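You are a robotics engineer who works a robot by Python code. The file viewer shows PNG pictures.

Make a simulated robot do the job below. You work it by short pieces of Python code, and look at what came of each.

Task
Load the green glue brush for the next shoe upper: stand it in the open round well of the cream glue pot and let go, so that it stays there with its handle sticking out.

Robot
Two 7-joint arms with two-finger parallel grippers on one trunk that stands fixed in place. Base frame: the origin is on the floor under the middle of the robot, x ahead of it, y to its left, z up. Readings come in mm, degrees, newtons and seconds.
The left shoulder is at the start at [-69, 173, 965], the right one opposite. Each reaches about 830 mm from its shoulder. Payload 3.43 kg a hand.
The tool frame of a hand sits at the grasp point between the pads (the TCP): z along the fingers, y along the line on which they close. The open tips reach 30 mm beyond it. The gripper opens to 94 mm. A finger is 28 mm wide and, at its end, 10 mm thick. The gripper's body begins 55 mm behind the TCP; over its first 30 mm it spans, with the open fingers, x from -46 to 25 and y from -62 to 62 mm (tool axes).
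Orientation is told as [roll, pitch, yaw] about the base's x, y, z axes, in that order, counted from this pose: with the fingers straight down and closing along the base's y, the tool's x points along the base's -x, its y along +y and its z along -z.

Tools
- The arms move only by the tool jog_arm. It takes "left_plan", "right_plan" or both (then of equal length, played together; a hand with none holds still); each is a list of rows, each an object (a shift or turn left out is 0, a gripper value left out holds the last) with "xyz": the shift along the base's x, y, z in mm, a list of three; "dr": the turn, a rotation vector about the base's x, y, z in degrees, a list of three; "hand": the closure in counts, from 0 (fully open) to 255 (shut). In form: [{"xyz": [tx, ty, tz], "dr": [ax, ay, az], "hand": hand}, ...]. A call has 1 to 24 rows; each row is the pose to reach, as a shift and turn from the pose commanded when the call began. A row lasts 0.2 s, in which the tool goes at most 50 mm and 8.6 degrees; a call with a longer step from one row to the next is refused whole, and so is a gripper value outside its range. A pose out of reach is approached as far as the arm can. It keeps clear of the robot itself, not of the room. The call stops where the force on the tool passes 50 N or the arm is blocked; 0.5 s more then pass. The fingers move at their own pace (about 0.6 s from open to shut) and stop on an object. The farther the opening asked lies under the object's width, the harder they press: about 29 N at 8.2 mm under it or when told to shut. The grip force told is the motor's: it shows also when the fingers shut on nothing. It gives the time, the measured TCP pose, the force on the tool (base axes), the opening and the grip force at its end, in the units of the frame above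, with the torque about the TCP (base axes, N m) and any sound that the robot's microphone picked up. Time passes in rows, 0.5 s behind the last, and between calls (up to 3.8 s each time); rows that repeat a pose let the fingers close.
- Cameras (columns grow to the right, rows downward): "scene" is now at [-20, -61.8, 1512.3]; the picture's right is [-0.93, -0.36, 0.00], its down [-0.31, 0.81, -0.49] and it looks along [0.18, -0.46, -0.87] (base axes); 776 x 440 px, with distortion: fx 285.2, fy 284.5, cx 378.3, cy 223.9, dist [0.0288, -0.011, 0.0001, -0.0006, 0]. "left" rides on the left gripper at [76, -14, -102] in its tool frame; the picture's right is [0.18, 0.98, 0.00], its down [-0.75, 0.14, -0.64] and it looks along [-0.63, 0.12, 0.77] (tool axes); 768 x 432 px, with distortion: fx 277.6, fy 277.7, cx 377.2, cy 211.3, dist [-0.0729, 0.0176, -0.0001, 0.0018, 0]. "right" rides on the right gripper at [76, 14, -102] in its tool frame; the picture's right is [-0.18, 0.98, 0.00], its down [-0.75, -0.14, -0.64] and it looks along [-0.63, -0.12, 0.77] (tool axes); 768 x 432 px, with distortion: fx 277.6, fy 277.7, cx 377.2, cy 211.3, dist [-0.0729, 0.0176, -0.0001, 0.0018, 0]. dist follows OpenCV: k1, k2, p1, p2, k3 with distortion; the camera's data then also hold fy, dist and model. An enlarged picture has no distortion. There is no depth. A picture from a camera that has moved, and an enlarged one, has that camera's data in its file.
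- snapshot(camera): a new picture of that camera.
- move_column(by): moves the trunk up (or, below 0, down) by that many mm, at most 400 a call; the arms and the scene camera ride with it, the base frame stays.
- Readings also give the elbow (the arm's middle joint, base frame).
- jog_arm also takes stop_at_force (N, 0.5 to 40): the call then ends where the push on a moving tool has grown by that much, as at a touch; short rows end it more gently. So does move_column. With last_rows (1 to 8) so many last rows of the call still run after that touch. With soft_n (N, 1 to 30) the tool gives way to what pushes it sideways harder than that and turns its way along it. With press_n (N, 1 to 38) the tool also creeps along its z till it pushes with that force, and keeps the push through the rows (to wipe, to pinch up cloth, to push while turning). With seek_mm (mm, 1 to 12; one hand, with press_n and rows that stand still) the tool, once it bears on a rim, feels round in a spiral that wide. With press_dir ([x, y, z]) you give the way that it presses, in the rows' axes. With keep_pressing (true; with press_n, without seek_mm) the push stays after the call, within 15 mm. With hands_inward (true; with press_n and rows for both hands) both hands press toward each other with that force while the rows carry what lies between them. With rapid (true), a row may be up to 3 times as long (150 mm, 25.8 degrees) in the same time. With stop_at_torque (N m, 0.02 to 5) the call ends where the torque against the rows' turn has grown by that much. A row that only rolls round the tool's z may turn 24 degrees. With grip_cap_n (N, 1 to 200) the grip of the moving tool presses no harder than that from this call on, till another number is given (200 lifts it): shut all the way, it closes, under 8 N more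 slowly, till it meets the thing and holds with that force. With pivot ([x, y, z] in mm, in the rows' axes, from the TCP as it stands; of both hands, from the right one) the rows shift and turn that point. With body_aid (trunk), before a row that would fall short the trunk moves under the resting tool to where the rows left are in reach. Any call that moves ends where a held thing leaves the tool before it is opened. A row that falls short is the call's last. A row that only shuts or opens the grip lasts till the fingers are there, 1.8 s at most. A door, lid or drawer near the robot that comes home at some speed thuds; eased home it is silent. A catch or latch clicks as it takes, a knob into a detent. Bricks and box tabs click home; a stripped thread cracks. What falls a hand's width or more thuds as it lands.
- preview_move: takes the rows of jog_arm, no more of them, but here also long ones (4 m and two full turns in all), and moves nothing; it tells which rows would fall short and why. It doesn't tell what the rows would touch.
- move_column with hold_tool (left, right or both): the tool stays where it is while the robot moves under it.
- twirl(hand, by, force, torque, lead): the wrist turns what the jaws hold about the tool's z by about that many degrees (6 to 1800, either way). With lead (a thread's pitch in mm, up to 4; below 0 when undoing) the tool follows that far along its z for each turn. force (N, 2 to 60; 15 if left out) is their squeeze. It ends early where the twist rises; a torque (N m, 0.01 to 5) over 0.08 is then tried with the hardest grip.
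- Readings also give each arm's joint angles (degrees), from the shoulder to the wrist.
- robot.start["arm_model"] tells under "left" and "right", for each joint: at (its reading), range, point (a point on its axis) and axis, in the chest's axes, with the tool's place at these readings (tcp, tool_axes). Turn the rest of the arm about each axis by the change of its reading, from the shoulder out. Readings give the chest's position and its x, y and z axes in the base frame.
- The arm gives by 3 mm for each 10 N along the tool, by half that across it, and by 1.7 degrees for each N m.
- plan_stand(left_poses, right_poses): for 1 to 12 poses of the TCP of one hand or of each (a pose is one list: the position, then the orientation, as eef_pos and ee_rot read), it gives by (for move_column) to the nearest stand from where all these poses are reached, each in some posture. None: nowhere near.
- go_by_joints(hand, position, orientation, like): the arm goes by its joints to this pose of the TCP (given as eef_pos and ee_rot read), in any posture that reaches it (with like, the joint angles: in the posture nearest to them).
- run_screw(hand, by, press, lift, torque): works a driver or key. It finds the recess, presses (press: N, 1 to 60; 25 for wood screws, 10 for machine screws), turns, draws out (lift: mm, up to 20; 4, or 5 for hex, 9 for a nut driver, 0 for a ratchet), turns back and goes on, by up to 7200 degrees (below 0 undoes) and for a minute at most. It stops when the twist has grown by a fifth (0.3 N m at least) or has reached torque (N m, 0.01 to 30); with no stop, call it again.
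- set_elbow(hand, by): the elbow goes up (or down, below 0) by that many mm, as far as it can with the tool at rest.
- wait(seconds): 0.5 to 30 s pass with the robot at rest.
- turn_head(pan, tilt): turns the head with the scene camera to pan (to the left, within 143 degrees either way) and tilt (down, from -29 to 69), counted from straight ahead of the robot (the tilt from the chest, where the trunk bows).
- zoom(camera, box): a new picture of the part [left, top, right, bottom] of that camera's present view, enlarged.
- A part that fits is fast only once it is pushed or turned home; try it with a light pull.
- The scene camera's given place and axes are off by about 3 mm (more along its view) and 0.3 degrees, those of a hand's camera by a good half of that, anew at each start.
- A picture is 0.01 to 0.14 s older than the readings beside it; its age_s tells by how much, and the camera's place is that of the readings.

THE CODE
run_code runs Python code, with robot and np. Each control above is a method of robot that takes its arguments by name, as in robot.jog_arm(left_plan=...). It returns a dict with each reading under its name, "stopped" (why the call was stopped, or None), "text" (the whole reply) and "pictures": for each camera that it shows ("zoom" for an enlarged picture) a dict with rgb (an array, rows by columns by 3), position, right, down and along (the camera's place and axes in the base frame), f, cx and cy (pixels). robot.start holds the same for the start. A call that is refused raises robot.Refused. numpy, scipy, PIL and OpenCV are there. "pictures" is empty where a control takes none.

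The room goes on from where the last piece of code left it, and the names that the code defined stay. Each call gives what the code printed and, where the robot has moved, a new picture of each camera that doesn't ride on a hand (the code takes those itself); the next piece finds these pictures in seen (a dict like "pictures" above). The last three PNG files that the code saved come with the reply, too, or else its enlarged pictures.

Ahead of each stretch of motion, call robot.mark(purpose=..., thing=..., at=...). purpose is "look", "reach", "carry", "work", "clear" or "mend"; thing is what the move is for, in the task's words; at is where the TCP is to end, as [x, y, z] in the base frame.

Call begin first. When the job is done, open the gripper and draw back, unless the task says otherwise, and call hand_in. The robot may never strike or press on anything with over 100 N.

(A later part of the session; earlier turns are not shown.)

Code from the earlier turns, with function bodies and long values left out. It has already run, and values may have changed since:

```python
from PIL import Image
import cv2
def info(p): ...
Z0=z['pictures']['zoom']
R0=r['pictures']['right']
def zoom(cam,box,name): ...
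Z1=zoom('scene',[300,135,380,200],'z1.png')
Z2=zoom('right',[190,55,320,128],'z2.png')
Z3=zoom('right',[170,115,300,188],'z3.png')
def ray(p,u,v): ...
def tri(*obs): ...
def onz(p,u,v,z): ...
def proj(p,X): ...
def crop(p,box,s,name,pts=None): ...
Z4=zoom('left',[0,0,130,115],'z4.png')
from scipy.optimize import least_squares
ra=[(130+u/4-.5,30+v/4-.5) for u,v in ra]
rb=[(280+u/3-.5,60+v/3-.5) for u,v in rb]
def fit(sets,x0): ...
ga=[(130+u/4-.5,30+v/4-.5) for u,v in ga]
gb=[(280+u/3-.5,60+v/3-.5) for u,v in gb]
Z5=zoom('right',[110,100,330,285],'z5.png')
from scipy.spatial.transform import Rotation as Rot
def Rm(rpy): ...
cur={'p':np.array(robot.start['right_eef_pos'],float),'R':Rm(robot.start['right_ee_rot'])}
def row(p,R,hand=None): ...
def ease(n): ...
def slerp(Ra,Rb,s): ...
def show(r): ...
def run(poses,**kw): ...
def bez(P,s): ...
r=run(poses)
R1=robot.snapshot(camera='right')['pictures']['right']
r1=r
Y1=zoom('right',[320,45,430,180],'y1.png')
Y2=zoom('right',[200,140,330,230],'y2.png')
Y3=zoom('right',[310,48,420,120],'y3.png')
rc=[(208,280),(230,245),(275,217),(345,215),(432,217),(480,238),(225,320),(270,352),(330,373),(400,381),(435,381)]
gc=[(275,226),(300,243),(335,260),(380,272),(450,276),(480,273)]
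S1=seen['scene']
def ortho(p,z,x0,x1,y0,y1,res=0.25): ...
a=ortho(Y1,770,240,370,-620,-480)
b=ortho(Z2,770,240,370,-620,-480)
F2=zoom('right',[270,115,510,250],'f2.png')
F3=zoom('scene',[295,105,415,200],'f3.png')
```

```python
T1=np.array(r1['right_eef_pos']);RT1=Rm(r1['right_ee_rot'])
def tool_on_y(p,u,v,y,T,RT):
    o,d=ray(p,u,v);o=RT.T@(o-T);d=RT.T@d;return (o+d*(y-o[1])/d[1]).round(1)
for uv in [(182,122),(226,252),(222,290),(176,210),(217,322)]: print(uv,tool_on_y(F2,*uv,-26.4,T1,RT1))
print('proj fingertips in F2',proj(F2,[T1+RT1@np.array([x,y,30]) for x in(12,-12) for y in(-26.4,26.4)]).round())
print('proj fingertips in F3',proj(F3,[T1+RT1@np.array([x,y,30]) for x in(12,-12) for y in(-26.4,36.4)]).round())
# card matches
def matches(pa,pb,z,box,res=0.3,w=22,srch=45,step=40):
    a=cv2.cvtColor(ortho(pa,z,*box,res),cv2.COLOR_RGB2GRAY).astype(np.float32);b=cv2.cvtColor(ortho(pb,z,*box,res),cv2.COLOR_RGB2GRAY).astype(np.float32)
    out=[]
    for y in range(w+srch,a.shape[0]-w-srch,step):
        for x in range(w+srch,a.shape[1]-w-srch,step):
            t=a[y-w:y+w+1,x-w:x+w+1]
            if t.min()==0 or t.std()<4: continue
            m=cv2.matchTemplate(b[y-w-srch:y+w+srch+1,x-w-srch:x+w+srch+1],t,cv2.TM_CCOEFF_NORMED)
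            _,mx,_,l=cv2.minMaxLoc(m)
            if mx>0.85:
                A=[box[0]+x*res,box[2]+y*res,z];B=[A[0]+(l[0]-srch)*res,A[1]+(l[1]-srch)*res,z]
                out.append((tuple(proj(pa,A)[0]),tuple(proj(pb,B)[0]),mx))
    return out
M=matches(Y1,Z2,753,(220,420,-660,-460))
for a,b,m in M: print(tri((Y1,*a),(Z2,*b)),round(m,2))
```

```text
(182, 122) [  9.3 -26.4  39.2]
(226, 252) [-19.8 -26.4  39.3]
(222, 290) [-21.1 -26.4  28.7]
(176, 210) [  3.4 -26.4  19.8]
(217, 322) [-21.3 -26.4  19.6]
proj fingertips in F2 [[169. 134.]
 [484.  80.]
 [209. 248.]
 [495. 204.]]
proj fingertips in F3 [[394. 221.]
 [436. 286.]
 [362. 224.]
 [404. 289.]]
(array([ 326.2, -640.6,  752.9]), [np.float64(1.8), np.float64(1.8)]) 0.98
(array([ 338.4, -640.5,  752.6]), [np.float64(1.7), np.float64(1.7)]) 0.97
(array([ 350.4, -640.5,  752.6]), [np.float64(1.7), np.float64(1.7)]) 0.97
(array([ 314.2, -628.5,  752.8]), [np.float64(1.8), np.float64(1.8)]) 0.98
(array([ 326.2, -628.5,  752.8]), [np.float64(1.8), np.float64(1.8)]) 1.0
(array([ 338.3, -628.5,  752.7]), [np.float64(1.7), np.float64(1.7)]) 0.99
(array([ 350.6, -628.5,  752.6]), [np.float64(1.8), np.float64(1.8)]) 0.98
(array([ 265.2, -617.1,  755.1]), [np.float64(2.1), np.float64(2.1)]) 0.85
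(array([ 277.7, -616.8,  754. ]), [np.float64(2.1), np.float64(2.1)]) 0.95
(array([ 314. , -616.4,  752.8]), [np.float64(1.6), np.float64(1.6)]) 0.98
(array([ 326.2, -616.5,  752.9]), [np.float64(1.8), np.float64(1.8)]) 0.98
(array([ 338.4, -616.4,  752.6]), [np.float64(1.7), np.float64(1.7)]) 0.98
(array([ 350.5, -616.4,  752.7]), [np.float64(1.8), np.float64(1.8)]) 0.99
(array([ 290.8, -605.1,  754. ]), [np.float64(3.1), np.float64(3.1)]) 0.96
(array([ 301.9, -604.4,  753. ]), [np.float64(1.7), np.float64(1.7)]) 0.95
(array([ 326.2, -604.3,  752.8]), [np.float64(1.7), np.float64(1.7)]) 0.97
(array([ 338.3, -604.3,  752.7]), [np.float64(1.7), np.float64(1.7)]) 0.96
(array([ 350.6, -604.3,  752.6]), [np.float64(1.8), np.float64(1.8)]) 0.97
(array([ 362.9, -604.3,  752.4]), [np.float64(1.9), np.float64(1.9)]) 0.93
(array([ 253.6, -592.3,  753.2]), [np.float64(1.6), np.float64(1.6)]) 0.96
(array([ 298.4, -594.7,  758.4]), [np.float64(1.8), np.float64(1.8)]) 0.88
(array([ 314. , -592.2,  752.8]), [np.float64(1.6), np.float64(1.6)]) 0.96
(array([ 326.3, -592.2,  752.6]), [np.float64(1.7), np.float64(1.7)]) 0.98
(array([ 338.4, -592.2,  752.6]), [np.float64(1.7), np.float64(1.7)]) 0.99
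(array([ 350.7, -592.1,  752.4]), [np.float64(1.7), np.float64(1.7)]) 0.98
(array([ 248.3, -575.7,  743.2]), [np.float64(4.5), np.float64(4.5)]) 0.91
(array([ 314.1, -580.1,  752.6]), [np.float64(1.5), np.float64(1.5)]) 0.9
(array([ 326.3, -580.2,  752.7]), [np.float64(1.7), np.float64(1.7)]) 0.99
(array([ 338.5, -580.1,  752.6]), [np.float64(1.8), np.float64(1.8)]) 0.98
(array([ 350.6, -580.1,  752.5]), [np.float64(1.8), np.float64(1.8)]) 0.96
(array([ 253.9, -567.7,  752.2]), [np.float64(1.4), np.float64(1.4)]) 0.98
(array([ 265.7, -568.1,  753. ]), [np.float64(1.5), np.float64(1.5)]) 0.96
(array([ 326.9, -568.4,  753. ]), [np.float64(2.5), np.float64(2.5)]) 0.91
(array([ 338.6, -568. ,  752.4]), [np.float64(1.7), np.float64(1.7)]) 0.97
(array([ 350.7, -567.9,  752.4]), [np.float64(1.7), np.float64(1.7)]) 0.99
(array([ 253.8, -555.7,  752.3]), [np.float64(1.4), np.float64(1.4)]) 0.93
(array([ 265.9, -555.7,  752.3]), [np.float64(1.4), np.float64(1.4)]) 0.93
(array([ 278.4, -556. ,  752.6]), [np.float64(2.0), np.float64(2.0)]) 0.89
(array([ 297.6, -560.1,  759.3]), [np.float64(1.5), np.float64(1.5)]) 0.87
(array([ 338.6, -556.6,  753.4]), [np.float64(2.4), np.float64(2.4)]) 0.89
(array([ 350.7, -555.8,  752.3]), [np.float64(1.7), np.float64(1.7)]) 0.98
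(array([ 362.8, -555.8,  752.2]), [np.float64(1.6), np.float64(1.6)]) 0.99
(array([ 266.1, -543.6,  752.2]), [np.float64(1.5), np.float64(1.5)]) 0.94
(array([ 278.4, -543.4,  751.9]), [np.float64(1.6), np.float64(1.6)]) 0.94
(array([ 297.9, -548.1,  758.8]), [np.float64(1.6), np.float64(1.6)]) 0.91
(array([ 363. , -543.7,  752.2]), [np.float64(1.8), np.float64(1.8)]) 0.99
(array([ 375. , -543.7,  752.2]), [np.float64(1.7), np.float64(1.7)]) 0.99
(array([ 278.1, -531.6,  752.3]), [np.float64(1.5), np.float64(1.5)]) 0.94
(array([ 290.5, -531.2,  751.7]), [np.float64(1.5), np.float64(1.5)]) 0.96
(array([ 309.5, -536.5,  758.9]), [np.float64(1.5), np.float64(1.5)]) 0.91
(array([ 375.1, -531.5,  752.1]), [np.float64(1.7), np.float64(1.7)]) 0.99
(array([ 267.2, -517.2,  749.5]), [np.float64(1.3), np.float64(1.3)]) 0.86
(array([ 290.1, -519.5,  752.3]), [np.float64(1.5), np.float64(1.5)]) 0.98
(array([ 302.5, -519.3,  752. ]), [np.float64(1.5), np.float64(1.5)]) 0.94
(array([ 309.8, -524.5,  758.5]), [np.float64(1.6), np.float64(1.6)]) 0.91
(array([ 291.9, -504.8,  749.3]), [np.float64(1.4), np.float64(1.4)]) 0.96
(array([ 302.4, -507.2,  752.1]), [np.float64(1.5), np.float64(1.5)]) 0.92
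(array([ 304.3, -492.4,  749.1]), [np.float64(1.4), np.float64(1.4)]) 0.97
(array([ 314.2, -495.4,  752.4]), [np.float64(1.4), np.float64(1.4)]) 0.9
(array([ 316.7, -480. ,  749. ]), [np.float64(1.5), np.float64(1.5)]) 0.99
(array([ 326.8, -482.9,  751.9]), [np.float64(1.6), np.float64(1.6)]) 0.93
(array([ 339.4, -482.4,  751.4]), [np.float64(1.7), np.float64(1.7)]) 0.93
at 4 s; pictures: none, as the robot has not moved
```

```python
def corr(p,c):
    A=np.stack([p['right'],p['down'],p['along']],1)
    q=dict(p);q['position']=p['position']+A@c[:3];B=A@Rot.from_rotvec(c[3:],degrees=True).as_matrix()
    q['right'],q['down'],q['along']=B.T;return q
pts=[[('r',Y3,354,108),('r',Z2,169,99),('s',Z1,501,269)],
[('r',Y3,407,411),('r',Z2,312,189),('s',Z1,414,297)],
[('r',Y1,364,414),('r',Z2,550,360),('s',Z1,246,338),('l',Z4,384,119)],
[('r',Y1,463,400),('r',Z2,586,266),('s',Z1,274,395),('l',Z4,412,59)],
[('r',R1,60,53),('r',Z5,281,112),('s',F3,358,120)][:2]]
good=[m for m in M if m[2]>=0.98]
pts+=[[('r',Y1,*a),('r',Z2,*b)] for a,b,m in good[::2]]
X0=np.array([tri(*[o[1:] for o in ob if o[0]=='r'])[0] for ob in pts])
fing=[('r',F2,182,122,(1,-26.4)),('r',F2,226,252,(-1,-26.4)),('r',F2,508,65,(1,26.4)),
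('s',F3,393,208,(1,-26.4)),('s',F3,354,213,(-1,-26.4)),('s',F3,434,275,(1,35.)),('s',F3,394,278,(-1,35.))]
def res(x):
    C={'r':x[:6],'s':x[6:12],'l':x[12:18]};w,dy,dz=x[18:21];X=x[21:].reshape(-1,3)
    out=[C['r']/np.array([2,2,2.5,.2,.2,.2]),C['l']/np.array([2,2,2.5,.2,.2,.2]),C['s']/np.array([3,3,5,.3,.3,.3]),[(w-13)/1,dy/1,dz/0.7]]
    for ob,P in zip(pts,X):
        for c,p,u,v in ob: out.append((proj(corr(p,C[c]),P)[0]-[u,v])/p['f']/0.0013)
    for c,p,u,v,(sx,y) in fing:
        P=T1+RT1@np.array([sx*w,y+np.sign(y)*dy,30+dz]);out.append((proj(corr(p,C[c]),P)[0]-[u,v])/p['f']/(0.004 if c=='r' else 0.002))
    return np.concatenate(out)
s=least_squares(res,np.r_[np.zeros(18),13,0,0,X0.ravel()])
np.set_printoptions(suppress=True,precision=2)
print(s.cost,s.x[:6],s.x[6:12],s.x[12:18],s.x[18:21]);print(s.x[21:].reshape(-1,3))
CR,CS,CL=s.x[:6],s.x[6:12],s.x[12:18];XB=s.x[21:].reshape(-1,3)
print('rim',fit([(corr(Y2,CR),rc),(corr(Z3,CR),rb),(corr(Z1,CS),ra)],[400,-620,810,30]))
print('rim',fit([(corr(Z3,CR),rb),(corr(Z1,CS),ra)],[400,-620,810,30]))
print('glue',fit([(corr(Y2,CR),gc),(corr(Z3,CR),gb),(corr(Z1,CS),ga)],[400,-620,785,25]))
```

```text
9.247334730803487 [-3.58  1.27 -0.37  0.22  0.12  0.17] [ 0.85  1.73  0.98 -0.31  0.14 -0.01] [ 0.02  0.47  0.86 -0.06  0.04 -0.03] [13.74  0.66  0.  ]
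[[ 261.83 -607.53  757.1 ]
 [ 293.8  -575.3   760.11]
 [ 361.17 -524.63  756.17]
 [ 334.13 -500.27  756.63]
 [ 375.23 -782.96  752.06]
 [ 325.31 -642.48  753.67]
 [ 337.41 -630.44  753.43]
 [ 325.44 -618.46  753.49]
 [ 337.68 -594.32  753.08]
 [ 337.85 -582.26  752.95]
 [ 350.1  -558.01  752.58]
 [ 362.28 -545.93  752.46]
 [ 374.42 -533.79  752.28]]
rim (array([ 404. , -622. ,  805.6,   32. ]), np.float64(1.0))
rim (array([ 404.5, -622.6,  805.1,   32.1]), np.float64(0.85))
glue (array([ 406.1, -622. ,  779.2,   27.7]), np.float64(0.89))
at 4 s; pictures: none, as the robot has not moved
```

```python
hole=XB[0];tipc=(XB[2]+XB[3])/2;b=tipc-hole;b[2]=0;b/=np.linalg.norm(b)
yaw=np.degrees(np.arctan2(b[1],b[0]));Rg=Rm([0,-15,yaw])
ft=hole+28*b;ft[2]=757.7;G=ft-30*Rg[:,2];print(yaw,G)
near=G-13*Rg[:,2]
robot.mark(purpose='reach',thing='green glue brush',at=[float(x) for x in G])
poses=[(bez([cur['p'],near],s),slerp(cur['R'],Rg,s),110+20*s) for s in ease(6)]
r2=run(poses)
T2=np.array(r2['right_eef_pos']);RT2=Rm(r2['right_ee_rot']);print(near)
W1=zoom('right',[270,95,500,260],'w1.png')
W2=zoom('scene',[305,140,385,200],'w2.png')
print(proj(corr(W1,CR),XB[:4]))
```

```text
47.93121826847319 [ 275.39 -592.51  786.68]
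{'stopped': None, 'time': 5.3, 'right_eef_pos': [273.0, -594.0, 800.2], 'right_ee_rot': [0.2, -15.1, 47.9], 'right_force': [0.0, -0.4, 0.3], 'right_torque': [-0.01, -0.01, -0.01], 'right_gripper_width': 47.3, 'right_grasp_force': 0.0, 'right_joint angles': [46.3, 32.7, -12.5, 68.0, 20.4, 63.5, -114.8], 'right_elbow': [93.4, -401.6, 1123.3], "right joints allow a turn about the tool's z of": [310.0, -70.0], 'chest position': [-98.5, -0.1, 971.2]}
[ 273.13 -595.01  799.23]
w1.png 2.58 times; it has an f, cx and cy of its own {'position': array([ 195.1, -658. ,  879. ]), 'right': array([-0.61,  0.79,  0.05]), 'down': array([0.48, 0.32, 0.82]), 'along': array([ 0.63,  0.52, -0.58]), 'f': 716.7, 'cx': 363.8, 'cy': 307.6, 'age_s': 0.039}
w2.png 7.38 times; it has an f, cx and cy of its own {'position': array([ -20. ,  -61.8, 1512.3]), 'right': array([-0.93, -0.36,  0.  ]), 'down': array([-0.31,  0.81, -0.49]), 'along': array([ 0.18, -0.46, -0.87]), 'f': 2104.5, 'cx': 633.0, 'cy': 618.8, 'age_s': 0.045}
[[343.79  41.05]
 [372.73 211.25]
 [366.06 373.05]
 [472.66 359.54]]
at 5 s; pictures: scene, w1.png, w2.png
```

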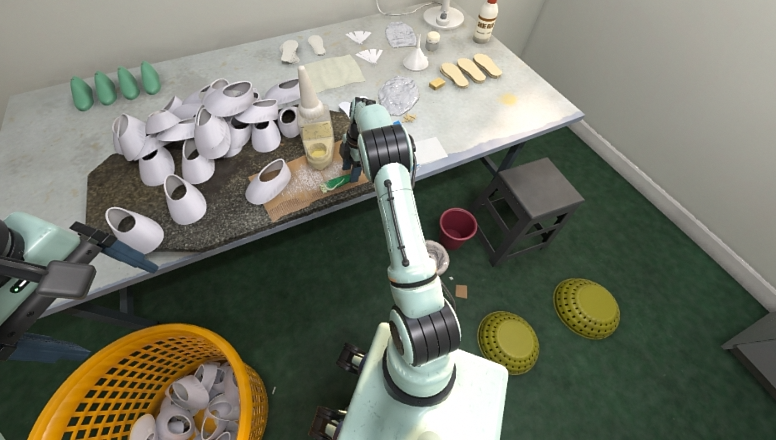

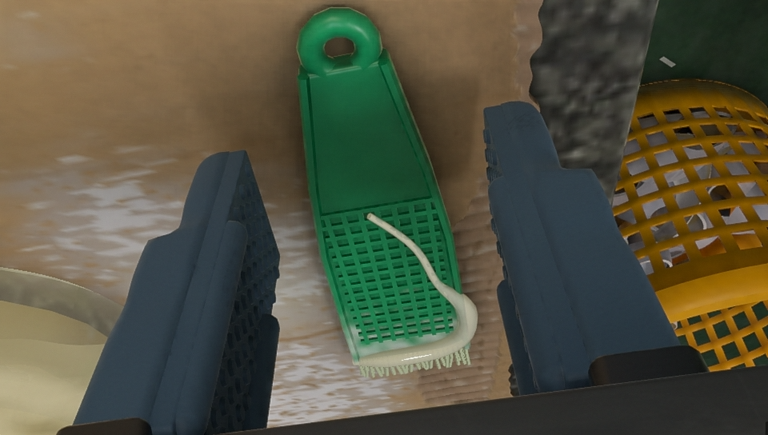

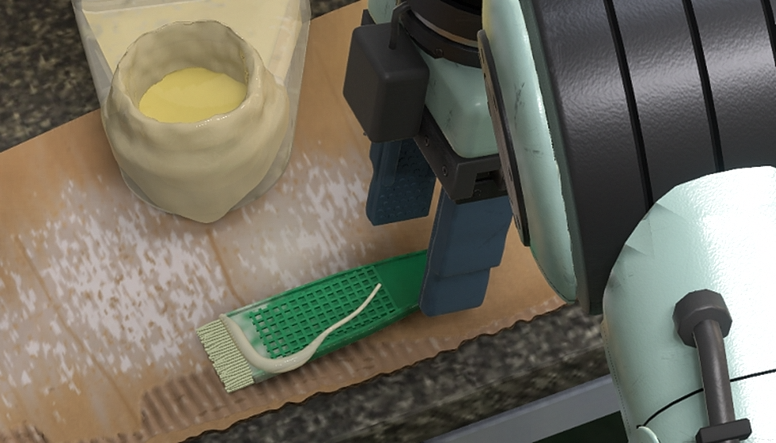

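```python
print(tri((corr(W1,CR),370,216),(corr(Y3,CR),407,411),(corr(Z2,CR),312,189)),tri((corr(W1,CR),370,216),(corr(Y3,CR),407,411)))
poses=[(bez([cur['p'],G],s),Rg,130) for s in (0.38,0.72,1.0)]
r3=run(poses,stop_at_force=4)
print(G)
W3=zoom('right',[270,95,500,260],'w3.png')
W4=zoom('scene',[305,140,385,200],'w4.png')
```

```text
(array([ 293.9, -575.4,  760.7]), [np.float64(0.8), np.float64(0.4), np.float64(0.5)]) (array([ 289.9, -579.2,  766.7]), [np.float64(0.4), np.float64(0.4)])
{'stopped': None, 'time': 6.4, 'right_eef_pos': [275.2, -592.8, 786.9], 'right_ee_rot': [0.2, -15.1, 47.9], 'right_force': [-0.8, -1.0, 0.3], 'right_torque': [0.0, -0.03, -0.01], 'right_gripper_width': 47.3, 'right_grasp_force': 0.1, 'right_joint angles': [46.3, 34.0, -12.2, 67.9, 20.6, 62.3, -114.8], 'right_elbow': [98.1, -407.7, 1119.2], "right joints allow a turn about the tool's z of": [310.0, -90.0], 'chest position': [-98.5, -0.1, 971.2]}
[ 275.39 -592.51  786.68]
w3.png 2.58 times; it has an f, cx and cy of its own {'position': array([ 198.2, -656.3,  866.1]), 'right': array([-0.61,  0.79,  0.05]), 'down': array([0.48, 0.32, 0.82]), 'along': array([ 0.63,  0.52, -0.58]), 'f': 716.7, 'cx': 363.8, 'cy': 307.6, 'age_s': 0.021}
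w4.png 7.38 times; it has an f, cx and cy of its own {'position': array([ -20. ,  -61.8, 1512.3]), 'right': array([-0.93, -0.36,  0.  ]), 'down': array([-0.31,  0.81, -0.49]), 'along': array([ 0.18, -0.46, -0.87]), 'f': 2104.5, 'cx': 633.0, 'cy': 618.8, 'age_s': 0.027}
at 6 s; pictures: scene, w3.png, w4.png
```

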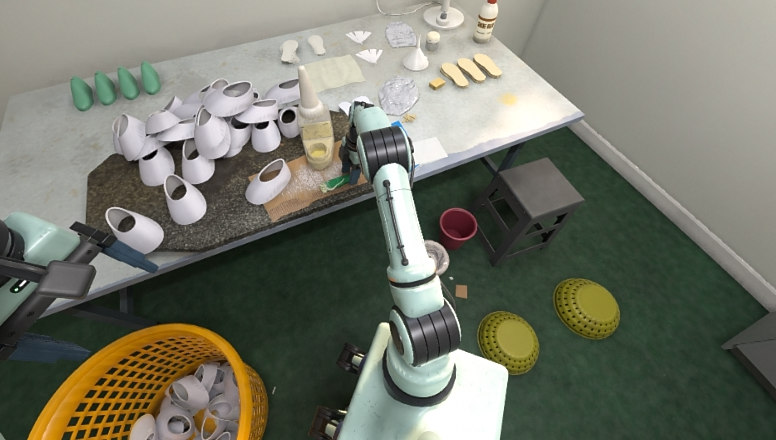

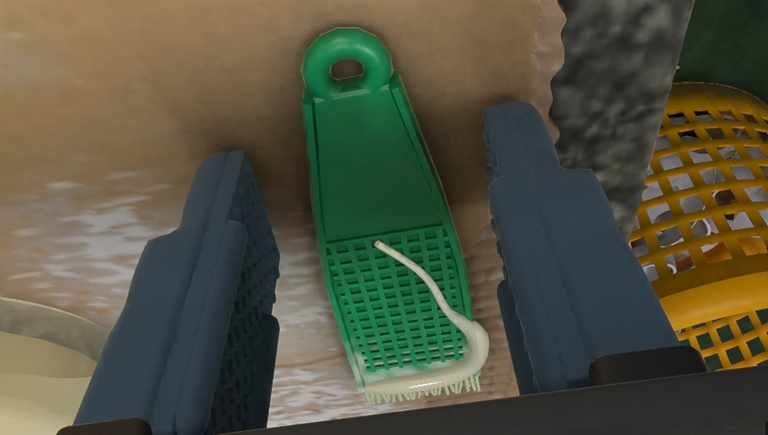

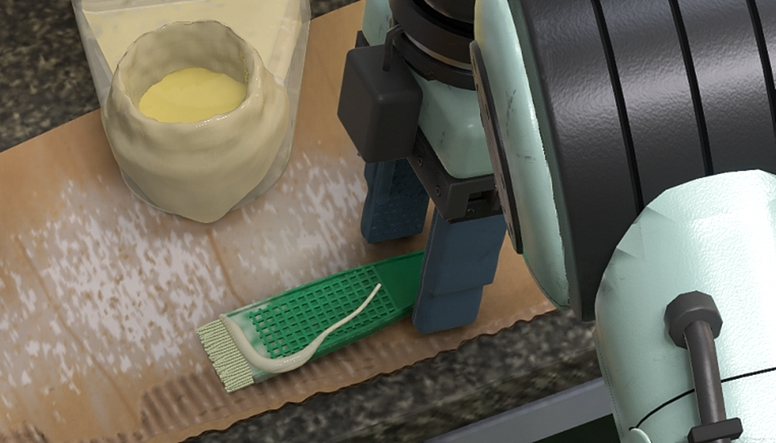

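```python
T3=np.array(r3['right_eef_pos']);RT3=Rm(r3['right_ee_rot'])
print(tri((corr(W3,CR),378,244),(corr(W4,CS),379,285)))
hw=47.3/2+.66
fp=[T3+RT3@np.array([x,y,30]) for x in(13.7,-13.7) for y in(-hw,hw,hw+10)]
print(np.array(fp))
crop(W4,(330,190,510,350),5,'a.png',list(proj(corr(W4,CS),fp))+list(proj(corr(W4,CS),XB[:2])))
crop(W3,(200,20,600,300),2,'b.png',list(proj(corr(W3,CR),fp))+list(proj(corr(W3,CR),XB[:2])))
```

```text
(array([ 294.4, -574.6,  760.1]), [np.float64(0.2), np.float64(0.2)])
[[ 289.55 -613.03  754.29]
 [ 253.44 -580.46  754.45]
 [ 246.02 -573.77  754.48]
 [ 307.28 -593.4   761.42]
 [ 271.18 -560.84  761.59]
 [ 263.75 -554.14  761.62]]
at 6 s; pictures: a.png, b.png
```

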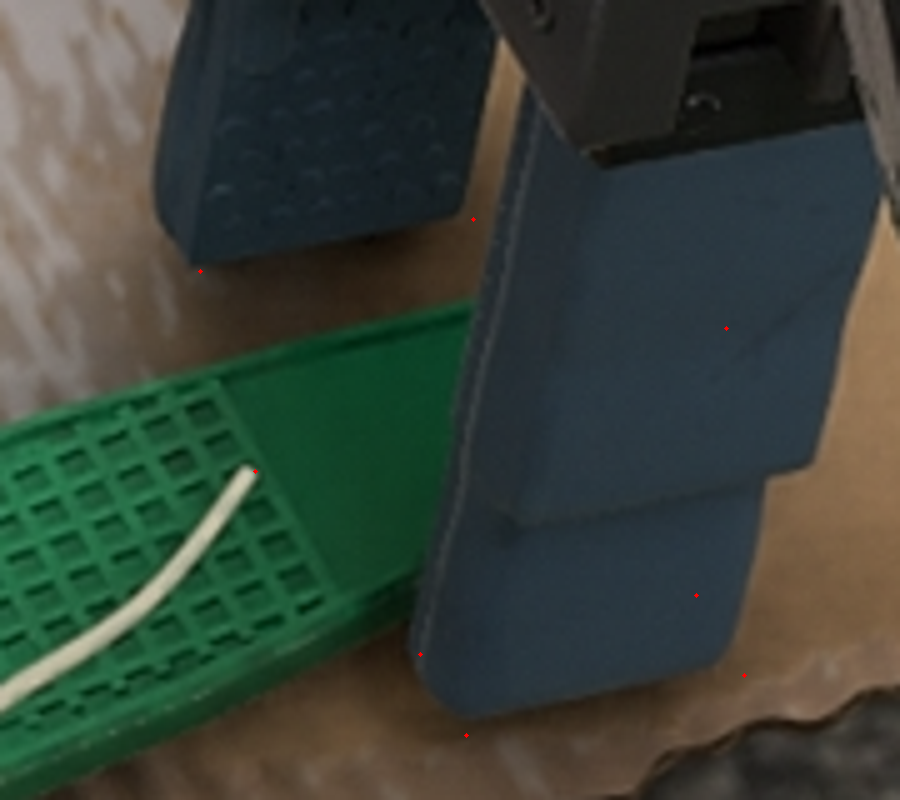

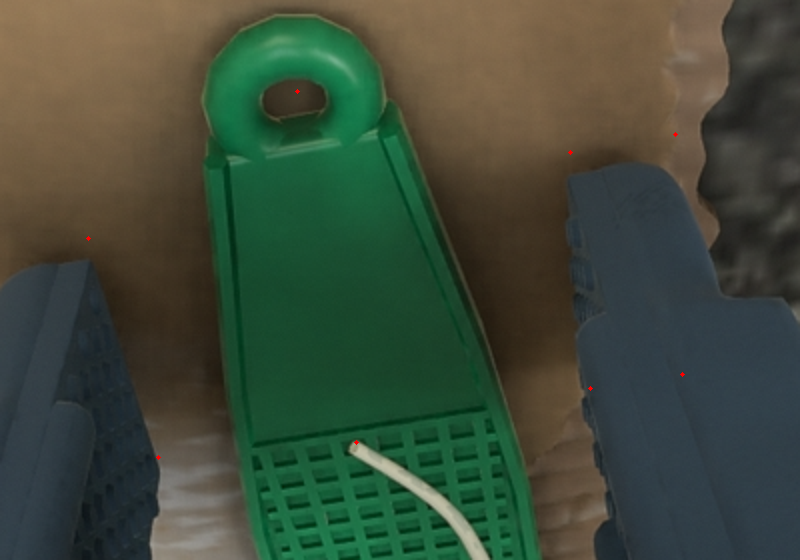

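```python
G2=G+[0,0,-1.2]
r4=run([(G2,Rg,165),(G2,Rg,255)])
W5=zoom('right',[270,95,500,260],'w5.png')
W6=zoom('scene',[305,140,385,200],'w6.png')
```

```text
{'stopped': None, 'time': 7.0, 'right_eef_pos': [274.1, -593.4, 792.6], 'right_ee_rot': [-0.1, -14.9, 47.9], 'right_force': [-2.8, -0.7, 12.1], 'right_torque': [-0.05, 0.18, 0.0], 'right_gripper_width': 0.1, 'right_grasp_force': 22.8, 'right_joint angles': [46.3, 33.6, -12.3, 67.9, 20.4, 62.5, -114.7], 'right_elbow': [94.7, -403.9, 1121.8], "right joints allow a turn about the tool's z of": [310.0, -90.0], 'chest position': [-99.7, 0.8, 970.2]}
w5.png 2.58 times; it has an f, cx and cy of its own {'position': array([ 196.5, -657.5,  872.5]), 'right': array([-0.61,  0.79,  0.05]), 'down': array([0.48, 0.32, 0.81]), 'along': array([ 0.63,  0.52, -0.58]), 'f': 716.7, 'cx': 363.8, 'cy': 307.6, 'age_s': 0.037}
w6.png 7.38 times; it has an f, cx and cy of its own {'position': array([ -20.6,  -60.7, 1512.4]), 'right': array([-0.93, -0.36, -0.  ]), 'down': array([-0.31,  0.81, -0.49]), 'along': array([ 0.18, -0.46, -0.87]), 'f': 2104.5, 'cx': 633.0, 'cy': 618.8, 'age_s': 0.043}
at 7 s; pictures: scene, w5.png, w6.png
```

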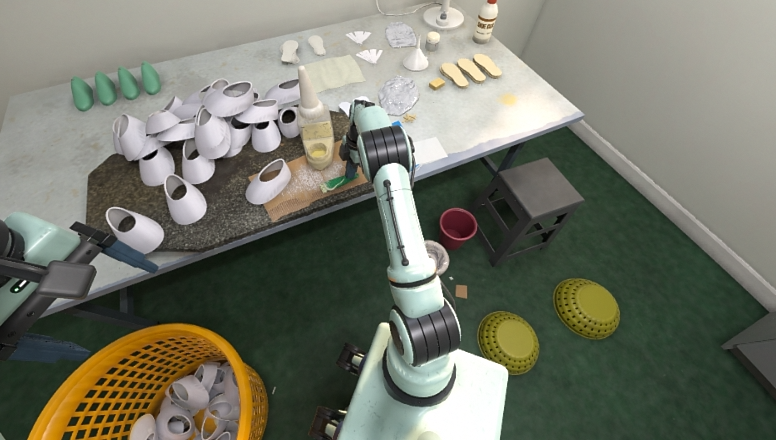

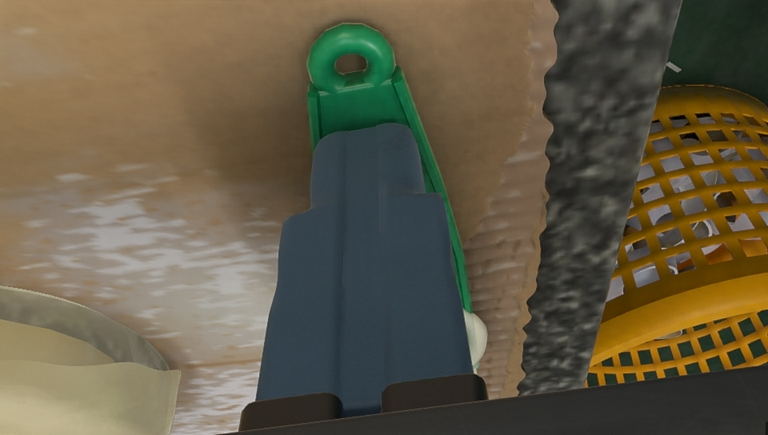

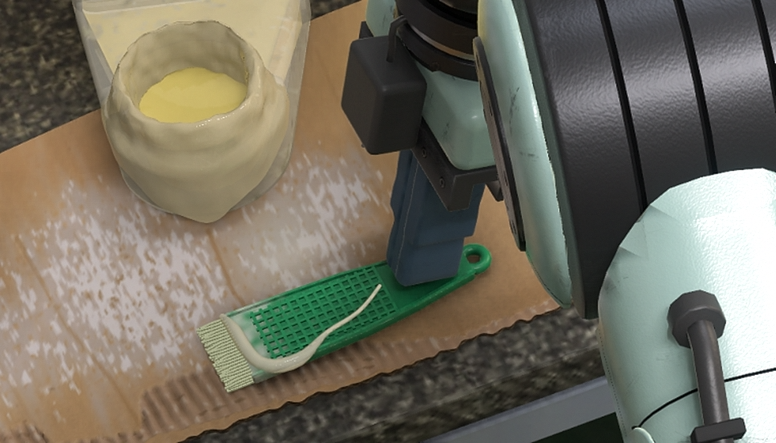

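```python
n=np.array([-b[1],b[0],0])
def strip(p,z):
    res=.15;ss=np.arange(-12,135,res);ts=np.arange(-25,25,res);S,Tt=np.meshgrid(ss,ts)
    P=hole+S.ravel()[:,None]*b+Tt.ravel()[:,None]*n;P[:,2]=z
    uv=proj(p,P).astype(np.float32)
    a=cv2.remap(p['rgb'],uv[:,0].reshape(S.shape),uv[:,1].reshape(S.shape),cv2.INTER_LINEAR)
    g=(a[...,1].astype(int)-a[...,0])>20
    print([(k,round(ts[g[:,int((k+12)/res)]].min(),1),round(ts[g[:,int((k+12)/res)]].max(),1)) for k in range(10,85,7)].__repr__().replace('np.float64',''))
    for k in range(0,131,10): cv2.line(a,(int((k+12)/res),0),(int((k+12)/res),12),(255,255,255),1)
    return a
Image.fromarray(np.vstack([strip(corr(W3,CR),759.5),strip(corr(Z2,CR),759.5)])).save('o.png')
Rv=Rm([0,0,yaw]);Gv=hole+38*b;Gv[2]=784
for yw in (80,95,110):
    rows=[row(Gv,Rv),row(Gv+[10,10,100],Rm([0,15,55])),row([404,-605,930],Rm([0,78,yw])),row([404,-605,850],Rm([0,75,yw])),row([404,-530,890],Rm([0,75,yw]))]
    print(yw,robot.preview_move(right_plan=rows)['text'])
```

```text
[(10, (-10.6), (9.8)), (17, (-11.7), (10.5)), (24, (-12.9), (11.6)), (31, (-13.9), (12.9)), (38, (-15.0), (14.0)), (45, (-15.9), (15.2)), (52, (-16.8), (16.1)), (59, (-17.7), (16.8)), (66, (-18.0), (17.1)), (73, (-18.3), (17.3)), (80, (-18.4), (17.4))]
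[(10, (-10.2), (12.0)), (17, (-11.4), (13.2)), (24, (-12.6), (14.4)), (31, (-13.8), (15.6)), (38, (-14.8), (16.8)), (45, (-15.7), (17.6)), (52, (-16.6), (18.5)), (59, (-17.4), (19.2)), (66, (-17.7), (19.7)), (73, (-18.0), (20.0)), (80, (-18.1), (20.1))]
80 every row is in reach
95 every row is in reach
110 every row is in reach
at 7 s; pictures: scene, o.png
```

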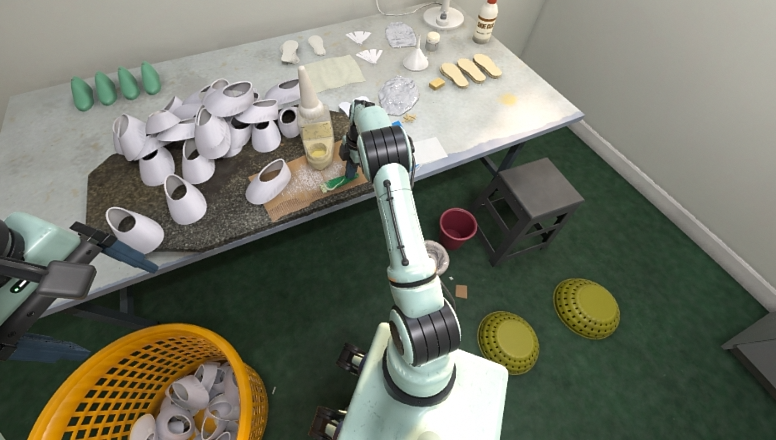

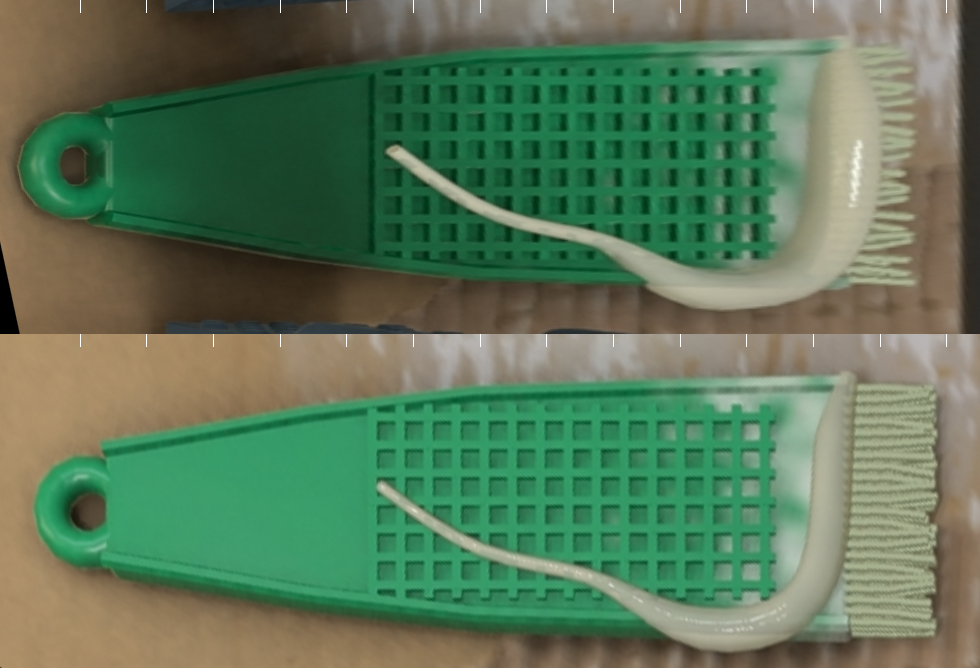

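```python
Rv=Rm([0,1,yaw]);Gv=hole+35.5*b-0.4*n;Gv[2]=784.0
robot.mark(purpose='mend',thing='green glue brush',at=[float(x) for x in Gv])
tip0=G2+30*Rg[:,2];tip1=Gv+30*Rv[:,2]
poses=[]
for s,zt,h in [(0,768,255),(0.12,771,200),(0.4,771,150),(0.72,768,120),(0.95,765,120),(1,762,120)]:
    R=slerp(Rg,Rv,s);t=tip0+(tip1-tip0)*s;t[2]=zt;poses.append((t-30*R[:,2],R,h))
r5=run(poses)
if r5['stopped'] is None and r5['right_gripper_width']>44:
    p0=cur['p'].copy()
    r6=run([(bez([p0,Gv],s),Rv,120) for s in (0.5,0.8,1.0)],stop_at_force=3)
print(Gv)
W5=zoom('right',[270,95,500,260],'w5.png')
W6=zoom('scene',[305,140,385,200],'w6.png')
```

```text
{'stopped': None, 'time': 8.7, 'right_eef_pos': [284.8, -580.4, 792.6], 'right_ee_rot': [-0.2, 0.8, 47.9], 'right_force': [-0.8, 0.1, 0.1], 'right_torque': [0.0, -0.01, -0.01], 'right_gripper_width': 49.4, 'right_grasp_force': 0.0, 'right_joint angles': [32.6, 31.6, -20.5, 73.2, 4.9, 55.1, -99.7], 'right_elbow': [122.0, -369.1, 1137.6], "right joints allow a turn about the tool's z of": [300.0, -80.0], 'chest position': [-99.5, -0.0, 969.3]}
{'stopped': None, 'time': 9.8, 'right_eef_pos': [285.4, -581.3, 785.1], 'right_ee_rot': [-0.2, 0.8, 47.9], 'right_force': [-1.1, 0.5, 0.2], 'right_torque': [-0.01, -0.01, 0.02], 'right_gripper_width': 49.4, 'right_grasp_force': 0.1, 'right_joint angles': [32.9, 32.4, -20.3, 73.1, 5.1, 54.3, -99.8], 'right_elbow': [123.9, -371.8, 1133.3], "right joints allow a turn about the tool's z of": [300.0, -80.0], 'chest position': [-99.5, -0.0, 969.3]}
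[ 285.91 -581.45  784.  ]
w5.png 2.58 times; it has an f, cx and cy of its own {'position': array([ 225.2, -626.8,  887.4]), 'right': array([-0.61,  0.79, -0.  ]), 'down': array([0.61, 0.47, 0.63]), 'along': array([ 0.5 ,  0.38, -0.78]), 'f': 716.7, 'cx': 363.8, 'cy': 307.6, 'age_s': 0.034}
w6.png 7.38 times; it has an f, cx and cy of its own {'position': array([ -20. ,  -61.9, 1512.3]), 'right': array([-0.93, -0.36,  0.  ]), 'down': array([-0.31,  0.81, -0.49]), 'along': array([ 0.18, -0.46, -0.87]), 'f': 2104.5, 'cx': 633.0, 'cy': 618.8, 'age_s': 0.04}
at 10 s; pictures: scene, w5.png, w6.png
```

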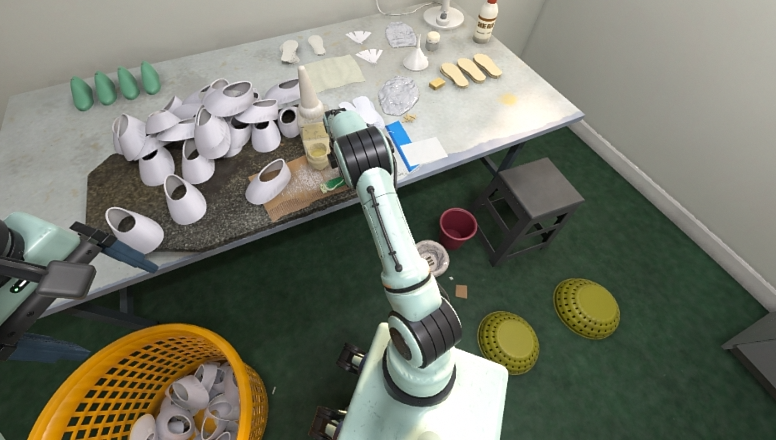

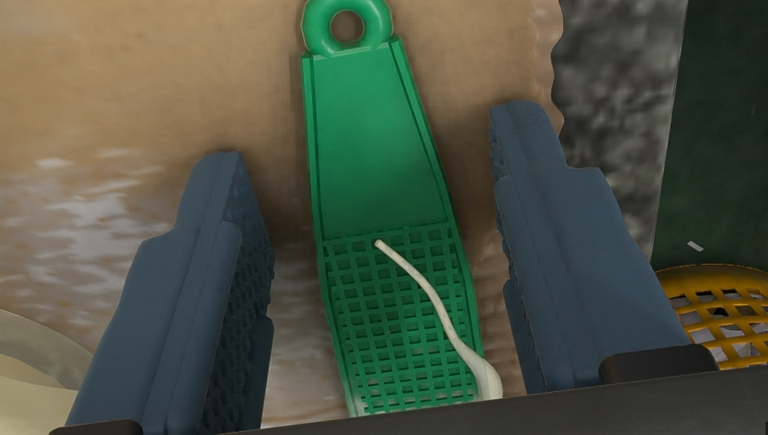

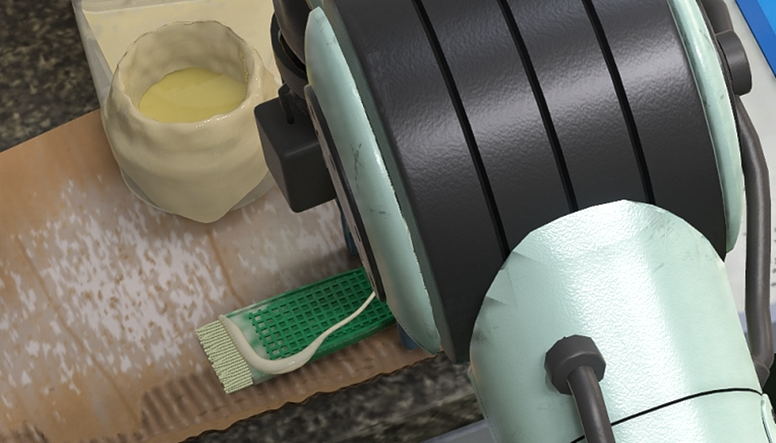

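```python
r7=run([(Gv+[0,0,-2.0],Rv,120)],stop_at_force=2.5)
r8=run([(cur['p'].copy(),cur['R'],255)],grip_cap_n=14)
W5=zoom('right',[270,95,500,260],'w5.png')
W6=zoom('scene',[305,140,385,200],'w6.png')
```

```text
{'stopped': None, 'time': 10.7, 'right_eef_pos': [285.7, -580.7, 783.1], 'right_ee_rot': [-0.2, 0.8, 47.9], 'right_force': [-0.2, 0.4, 1.1], 'right_torque': [0.04, -0.01, -0.02], 'right_gripper_width': 49.3, 'right_grasp_force': 0.0, 'right_joint angles': [32.9, 32.5, -20.3, 73.5, 5.1, 53.9, -99.8], 'right_elbow': [123.9, -371.8, 1133.3], "right joints allow a turn about the tool's z of": [300.0, -80.0], 'chest position': [-99.6, -0.0, 969.3]}
{'stopped': None, 'time': 12.2, 'right_eef_pos': [285.7, -580.7, 783.0], 'right_ee_rot': [-0.1, 0.6, 48.0], 'right_force': [0.3, 0.5, 0.5], 'right_mean force': [-0.09, -0.01, -0.15], 'right_torque': [-0.02, 0.02, 0.02], 'right_gripper_width': 31.1, 'right_grasp_force': 12.8, 'right_joint angles': [32.9, 32.5, -20.2, 73.4, 5.1, 54.0, -99.8], 'right_elbow': [123.9, -371.8, 1133.3], "right joints allow a turn about the tool's z of": [300.0, -80.0], 'chest position': [-99.5, -0.0, 969.3]}
w5.png 2.58 times; it has an f, cx and cy of its own {'position': array([ 223.8, -625.7,  885.6]), 'right': array([-0.61,  0.8 , -0.  ]), 'down': array([0.61, 0.47, 0.63]), 'along': array([ 0.5 ,  0.38, -0.78]), 'f': 716.7, 'cx': 363.8, 'cy': 307.6, 'age_s': 0.018}
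w6.png 7.38 times; it has an f, cx and cy of its own {'position': array([ -20. ,  -61.8, 1512.3]), 'right': array([-0.93, -0.36,  0.  ]), 'down': array([-0.31,  0.81, -0.49]), 'along': array([ 0.18, -0.46, -0.87]), 'f': 2104.5, 'cx': 633.0, 'cy': 618.8, 'age_s': 0.022}
at 13 s; pictures: scene, w5.png, w6.png
```

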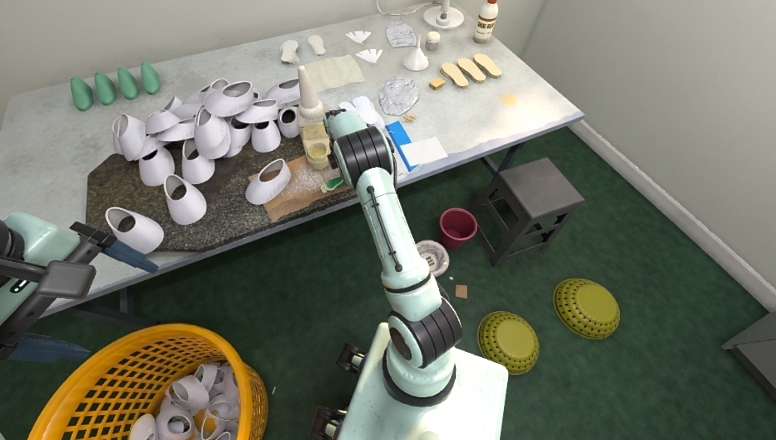

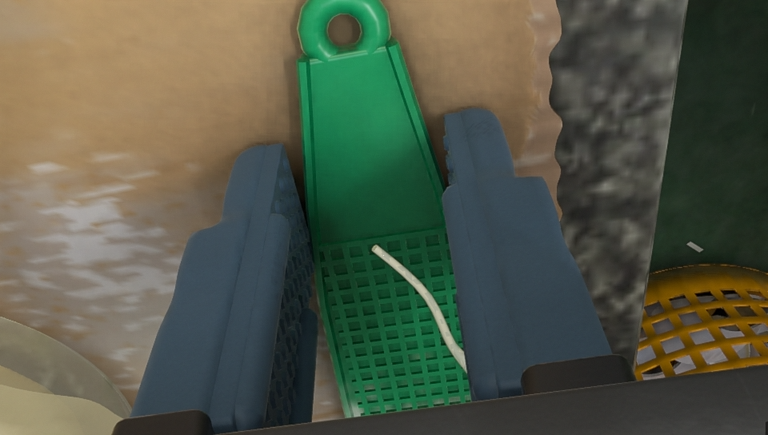

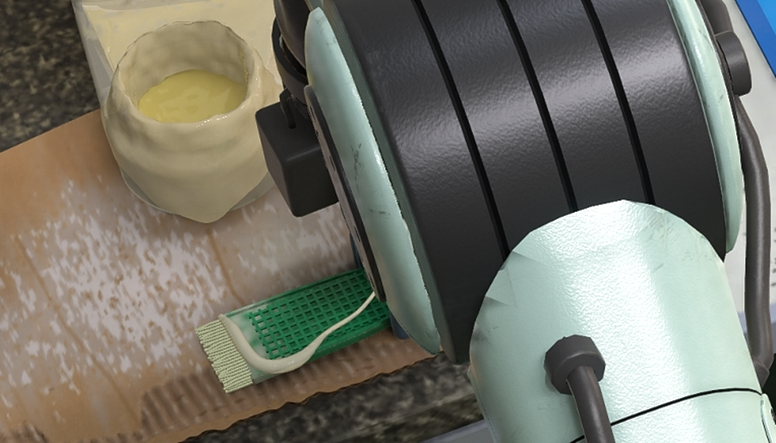

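```python
T8=np.array(r8['right_eef_pos']);RT8=Rm(r8['right_ee_rot'])
tip_t=RT8.T@(tipc-T8);hole_t=RT8.T@(hole-T8);print(tip_t,hole_t)
Wg=W5
print('shoe heel top',tri((corr(Z0,CS),210,238),(corr(R0,CR),296,181)))
print('shoe throat',tri((corr(Z0,CS),133,305),(corr(Z5,CR),668,209)))
for uv in [(85,360),(130,390),(235,300),(180,365)]: print(onz(corr(Z0,CS),*uv,754))
for uv in [(150,212),(240,162)]: print('others',onz(corr(Z0,CS),*uv,751))
print('cone',tri((corr(S1,CS),302,67),(corr(Z5,CR),222,395)))
print('ridge',tri((corr(Z0,CS),281,172),(corr(Z5,CR),449,208)),tri((corr(Z0,CS),379,161),(corr(Z5,CR),346,138)))
```

```text
[-92.45  -0.32  25.64] [35.64 -0.17 26.27]
shoe heel top (array([ 445.5, -501. ,  865.8]), [np.float64(0.6), np.float64(0.6)])
shoe throat (array([ 511.7, -446.1,  807.5]), [np.float64(1.1), np.float64(1.1)])
[ 560.39 -403.12  754.  ]
[ 502.52 -389.24  754.  ]
[ 463.93 -516.18  754.  ]
[ 473.98 -430.08  754.  ]
others [ 605.35 -587.81  751.  ]
others [ 553.53 -684.4   751.  ]
cone (array([ 479.3, -745.5,  998.7]), [np.float64(1.8), np.float64(1.8)])
ridge (array([ 495.1, -674.6,  766. ]), [np.float64(0.1), np.float64(0.1)]) (array([ 403.2, -723. ,  771.1]), [np.float64(1.4), np.float64(1.4)])
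at 13 s; pictures: none, as the robot has not moved
```

```python
A1=zoom('left',[0,0,220,170],'a1.png')
A2=zoom('scene',[235,135,345,215],'a2.png')
```

```text
a1.png 2.33 times; it has an f, cx and cy of its own {'position': array([ 220.3,  -40.1, 1298.2]), 'right': array([-0.19,  0.98, -0.  ]), 'down': array([0.75, 0.14, 0.64]), 'along': array([ 0.63,  0.12, -0.77]), 'f': 647.7, 'cx': 991.3, 'cy': 534.1, 'age_s': 0.032}
a2.png 5.53 times; it has an f, cx and cy of its own {'position': array([ -20. ,  -61.8, 1512.3]), 'right': array([-0.93, -0.36,  0.  ]), 'down': array([-0.31,  0.81, -0.49]), 'along': array([ 0.18, -0.46, -0.87]), 'f': 1577.8, 'cx': 873.2, 'cy': 491.4, 'age_s': 0.022}
at 13 s; pictures: a1.png, a2.png
```

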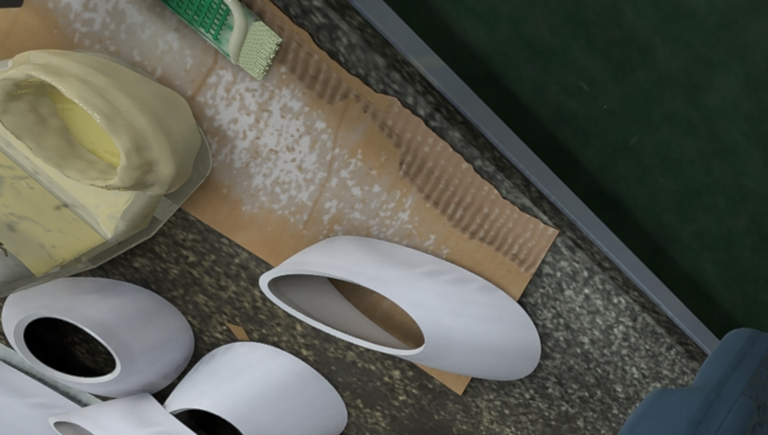

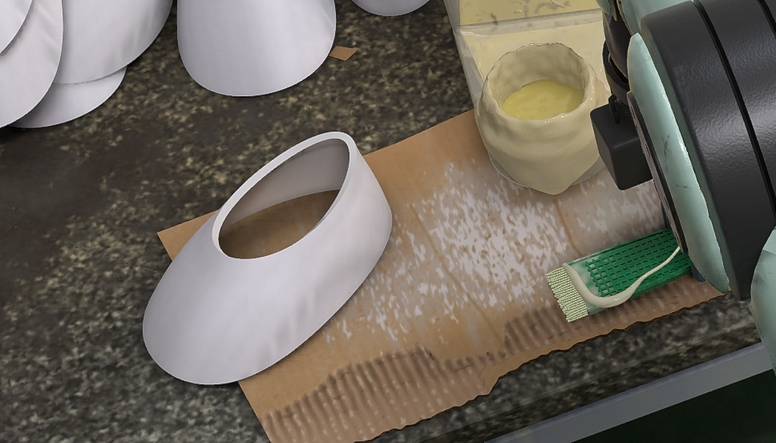

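```python
print('heel',tri((corr(A1,CL),263,283),(corr(A2,CS),343,135)),'throat',tri((corr(A1,CL),423,347),(corr(A2,CS),223,252)))
well=np.array([404.8,-622.0,805.5])
def carry(yw,pitch=78,N=18):
    Re=Rm([0,pitch,yw]);d=-Re[:,0]   # handle -> bristles
    tip_end=well-d*(22/ -d[2]) + np.array([Re[0,2],Re[1,2],0])*5
    t0=cur['p']+cur['R']@tip_t
    P=[t0,t0+[0,0,90],tip_end+[-15,25,45],tip_end]
    out=[]
    for s in ease(N):
        q=np.clip((s-0.06)/0.94,0,1);q=0.7*q+0.3*(3*q*q-2*q**3)
        R=slerp(cur['R'],Re,q);out.append((bez(P,s)-R@tip_t,R))
    return out,Re,d
for yw in (105,112,120):
    poses,Re,d=carry(yw,N=22)
    rows=[row(*q) for q in poses]+[row(poses[-1][0]+d*75,Re),row(poses[-1][0]+d*40-80*Re[:,2],Re)]
    print(yw,robot.preview_move(right_plan=rows)['text'],max(np.degrees(Rot.from_matrix(a[1]@c[1].T).magnitude()) for a,c in zip(poses,poses[1:])))
poses,Re,d=carry(112,N=22)
for p,R in poses: print(p,p+R@tip_t,p-205*R[:,2])
```

```text
heel (array([ 483.2, -534.7,  817.2]), [np.float64(1.2), np.float64(1.2)]) throat (array([ 524.9, -453.4,  793.2]), [np.float64(3.1), np.float64(3.1)])
105 every row is in reach 7.10066326474512
112 every row is in reach 7.38633117357823
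120 every row is in reach 7.737188770189977
[ 285.94 -581.52  786.24] [ 347.82 -513.45  758.99] [ 288.34 -578.86  991.21]
[ 286.13 -581.89  792.55] [ 348.   -513.82  765.31] [ 288.52 -579.23  997.52]
[ 287.24 -583.01  801.5 ] [ 348.47 -514.77  773.25] [ 290.07 -577.73 1006.42]
[ 290.37 -585.28  814.04] [ 349.36 -516.57  782.37] [ 294.47 -571.05 1018.5 ]
[ 294.68 -588.47  828.15] [ 350.8  -519.48  792.17] [ 300.02 -562.95 1031.48]
[ 300.29 -592.55  843.34] [ 352.88 -523.67  802.19] [ 306.54 -553.43 1044.48]
[ 307.22 -597.32  859.1 ] [ 355.64 -529.22  811.98] [ 313.74 -542.53 1056.53]
[ 315.38 -602.51  874.82] [ 359.06 -536.08  821.14] [ 321.16 -530.42 1066.64]
[ 324.57 -607.76  889.91] [ 363.08 -544.12  829.33] [ 328.27 -517.44 1073.9 ]
[ 334.47 -612.72  903.75] [ 367.6  -553.12  836.27] [ 334.55 -504.1  1077.61]
[ 344.7  -617.09  915.78] [ 372.46 -562.75  841.75] [ 339.55 -491.03 1077.36]
[ 354.84 -620.68  925.58] [ 377.49 -572.68  845.66] [ 342.99 -478.88 1073.15]
[ 364.5  -623.42  932.85] [ 382.53 -582.53  847.96] [ 344.8  -468.23 1065.33]
[ 373.35 -625.34  937.53] [ 387.38 -591.95  848.7 ] [ 345.1  -459.44 1054.59]
[ 381.16 -626.54  939.75] [ 391.89 -600.64  848.01] [ 344.17 -452.64 1041.81]
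[ 387.81 -627.15  939.82] [ 395.95 -608.35  846.1 ] [ 342.36 -447.73 1027.95]
[ 393.27 -627.31  938.18] [ 399.46 -614.92  843.25] [ 340.07 -444.41 1013.95]
[ 397.6  -627.15  935.37] [ 402.37 -620.29  839.79] [ 337.63 -442.3  1000.63]
[ 400.9  -626.79  931.94] [ 404.69 -624.47  836.11] [ 335.31 -441.03  988.68]
[ 403.29 -626.33  928.45] [ 406.43 -627.54  832.57] [ 333.32 -440.3   978.64]
[ 404.92 -625.89  925.41] [ 407.65 -629.63  829.59] [ 331.78 -439.87  970.92]
[ 405.89 -625.56  923.26] [ 408.38 -630.87  827.5 ] [ 330.77 -439.64  965.88]
at 13 s; pictures: scene
```

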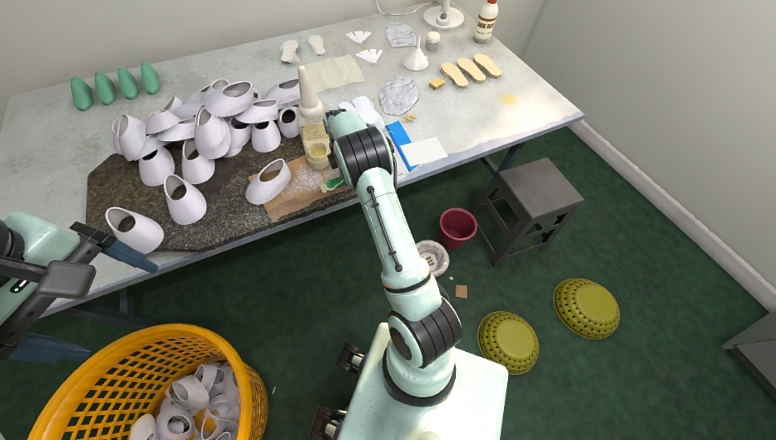

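```python
poses,Re,d=carry(114,N=22)
robot.mark(purpose='carry',thing='green glue brush',at=[float(x) for x in poses[-1][0]+d*72])
r9=run(poses);print(cur['p'])
V0=robot.snapshot(camera='right')['pictures']['right'];Image.fromarray(V0['rgb']).save('v0.png')
V2=zoom('left',[0,0,130,130],'v2.png')
V3=zoom('scene',[270,90,380,190],'v3.png')
```

```text
{'stopped': None, 'time': 18.1, 'right_eef_pos': [405.4, -624.9, 924.7], 'right_ee_rot': [0.3, 77.8, 114.6], 'right_force': [0.5, 0.6, -0.5], 'right_torque': [-0.02, 0.0, 0.03], 'right_gripper_width': 31.1, 'right_grasp_force': 13.6, 'right_joint angles': [-11.5, 41.7, -64.4, 93.9, -135.2, 29.7, -5.0], 'right_elbow': [193.9, -239.9, 1144.8], "right joints allow a turn about the tool's z of": [210.0, -220.0], 'chest position': [-99.6, -0.1, 969.1]}
[ 406.01 -625.52  923.26]
v2.png 3.04 times; it has an f, cx and cy of its own {'position': array([ 220.2,  -40.2, 1298.2]), 'right': array([-0.19,  0.98, -0.  ]), 'down': array([0.75, 0.14, 0.64]), 'along': array([ 0.63,  0.12, -0.77]), 'f': 843.9, 'cx': 1291.7, 'cy': 697.5, 'age_s': 0.023}
v3.png 4.44 times; it has an f, cx and cy of its own {'position': array([ -20.1,  -61.9, 1512. ]), 'right': array([-0.93, -0.36, -0.  ]), 'down': array([-0.31,  0.81, -0.49]), 'along': array([ 0.18, -0.46, -0.87]), 'f': 1266.2, 'cx': 623.3, 'cy': 592.6, 'age_s': 0.047}
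at 18 s; pictures: scene, v0.png, v2.png, v3.png
```

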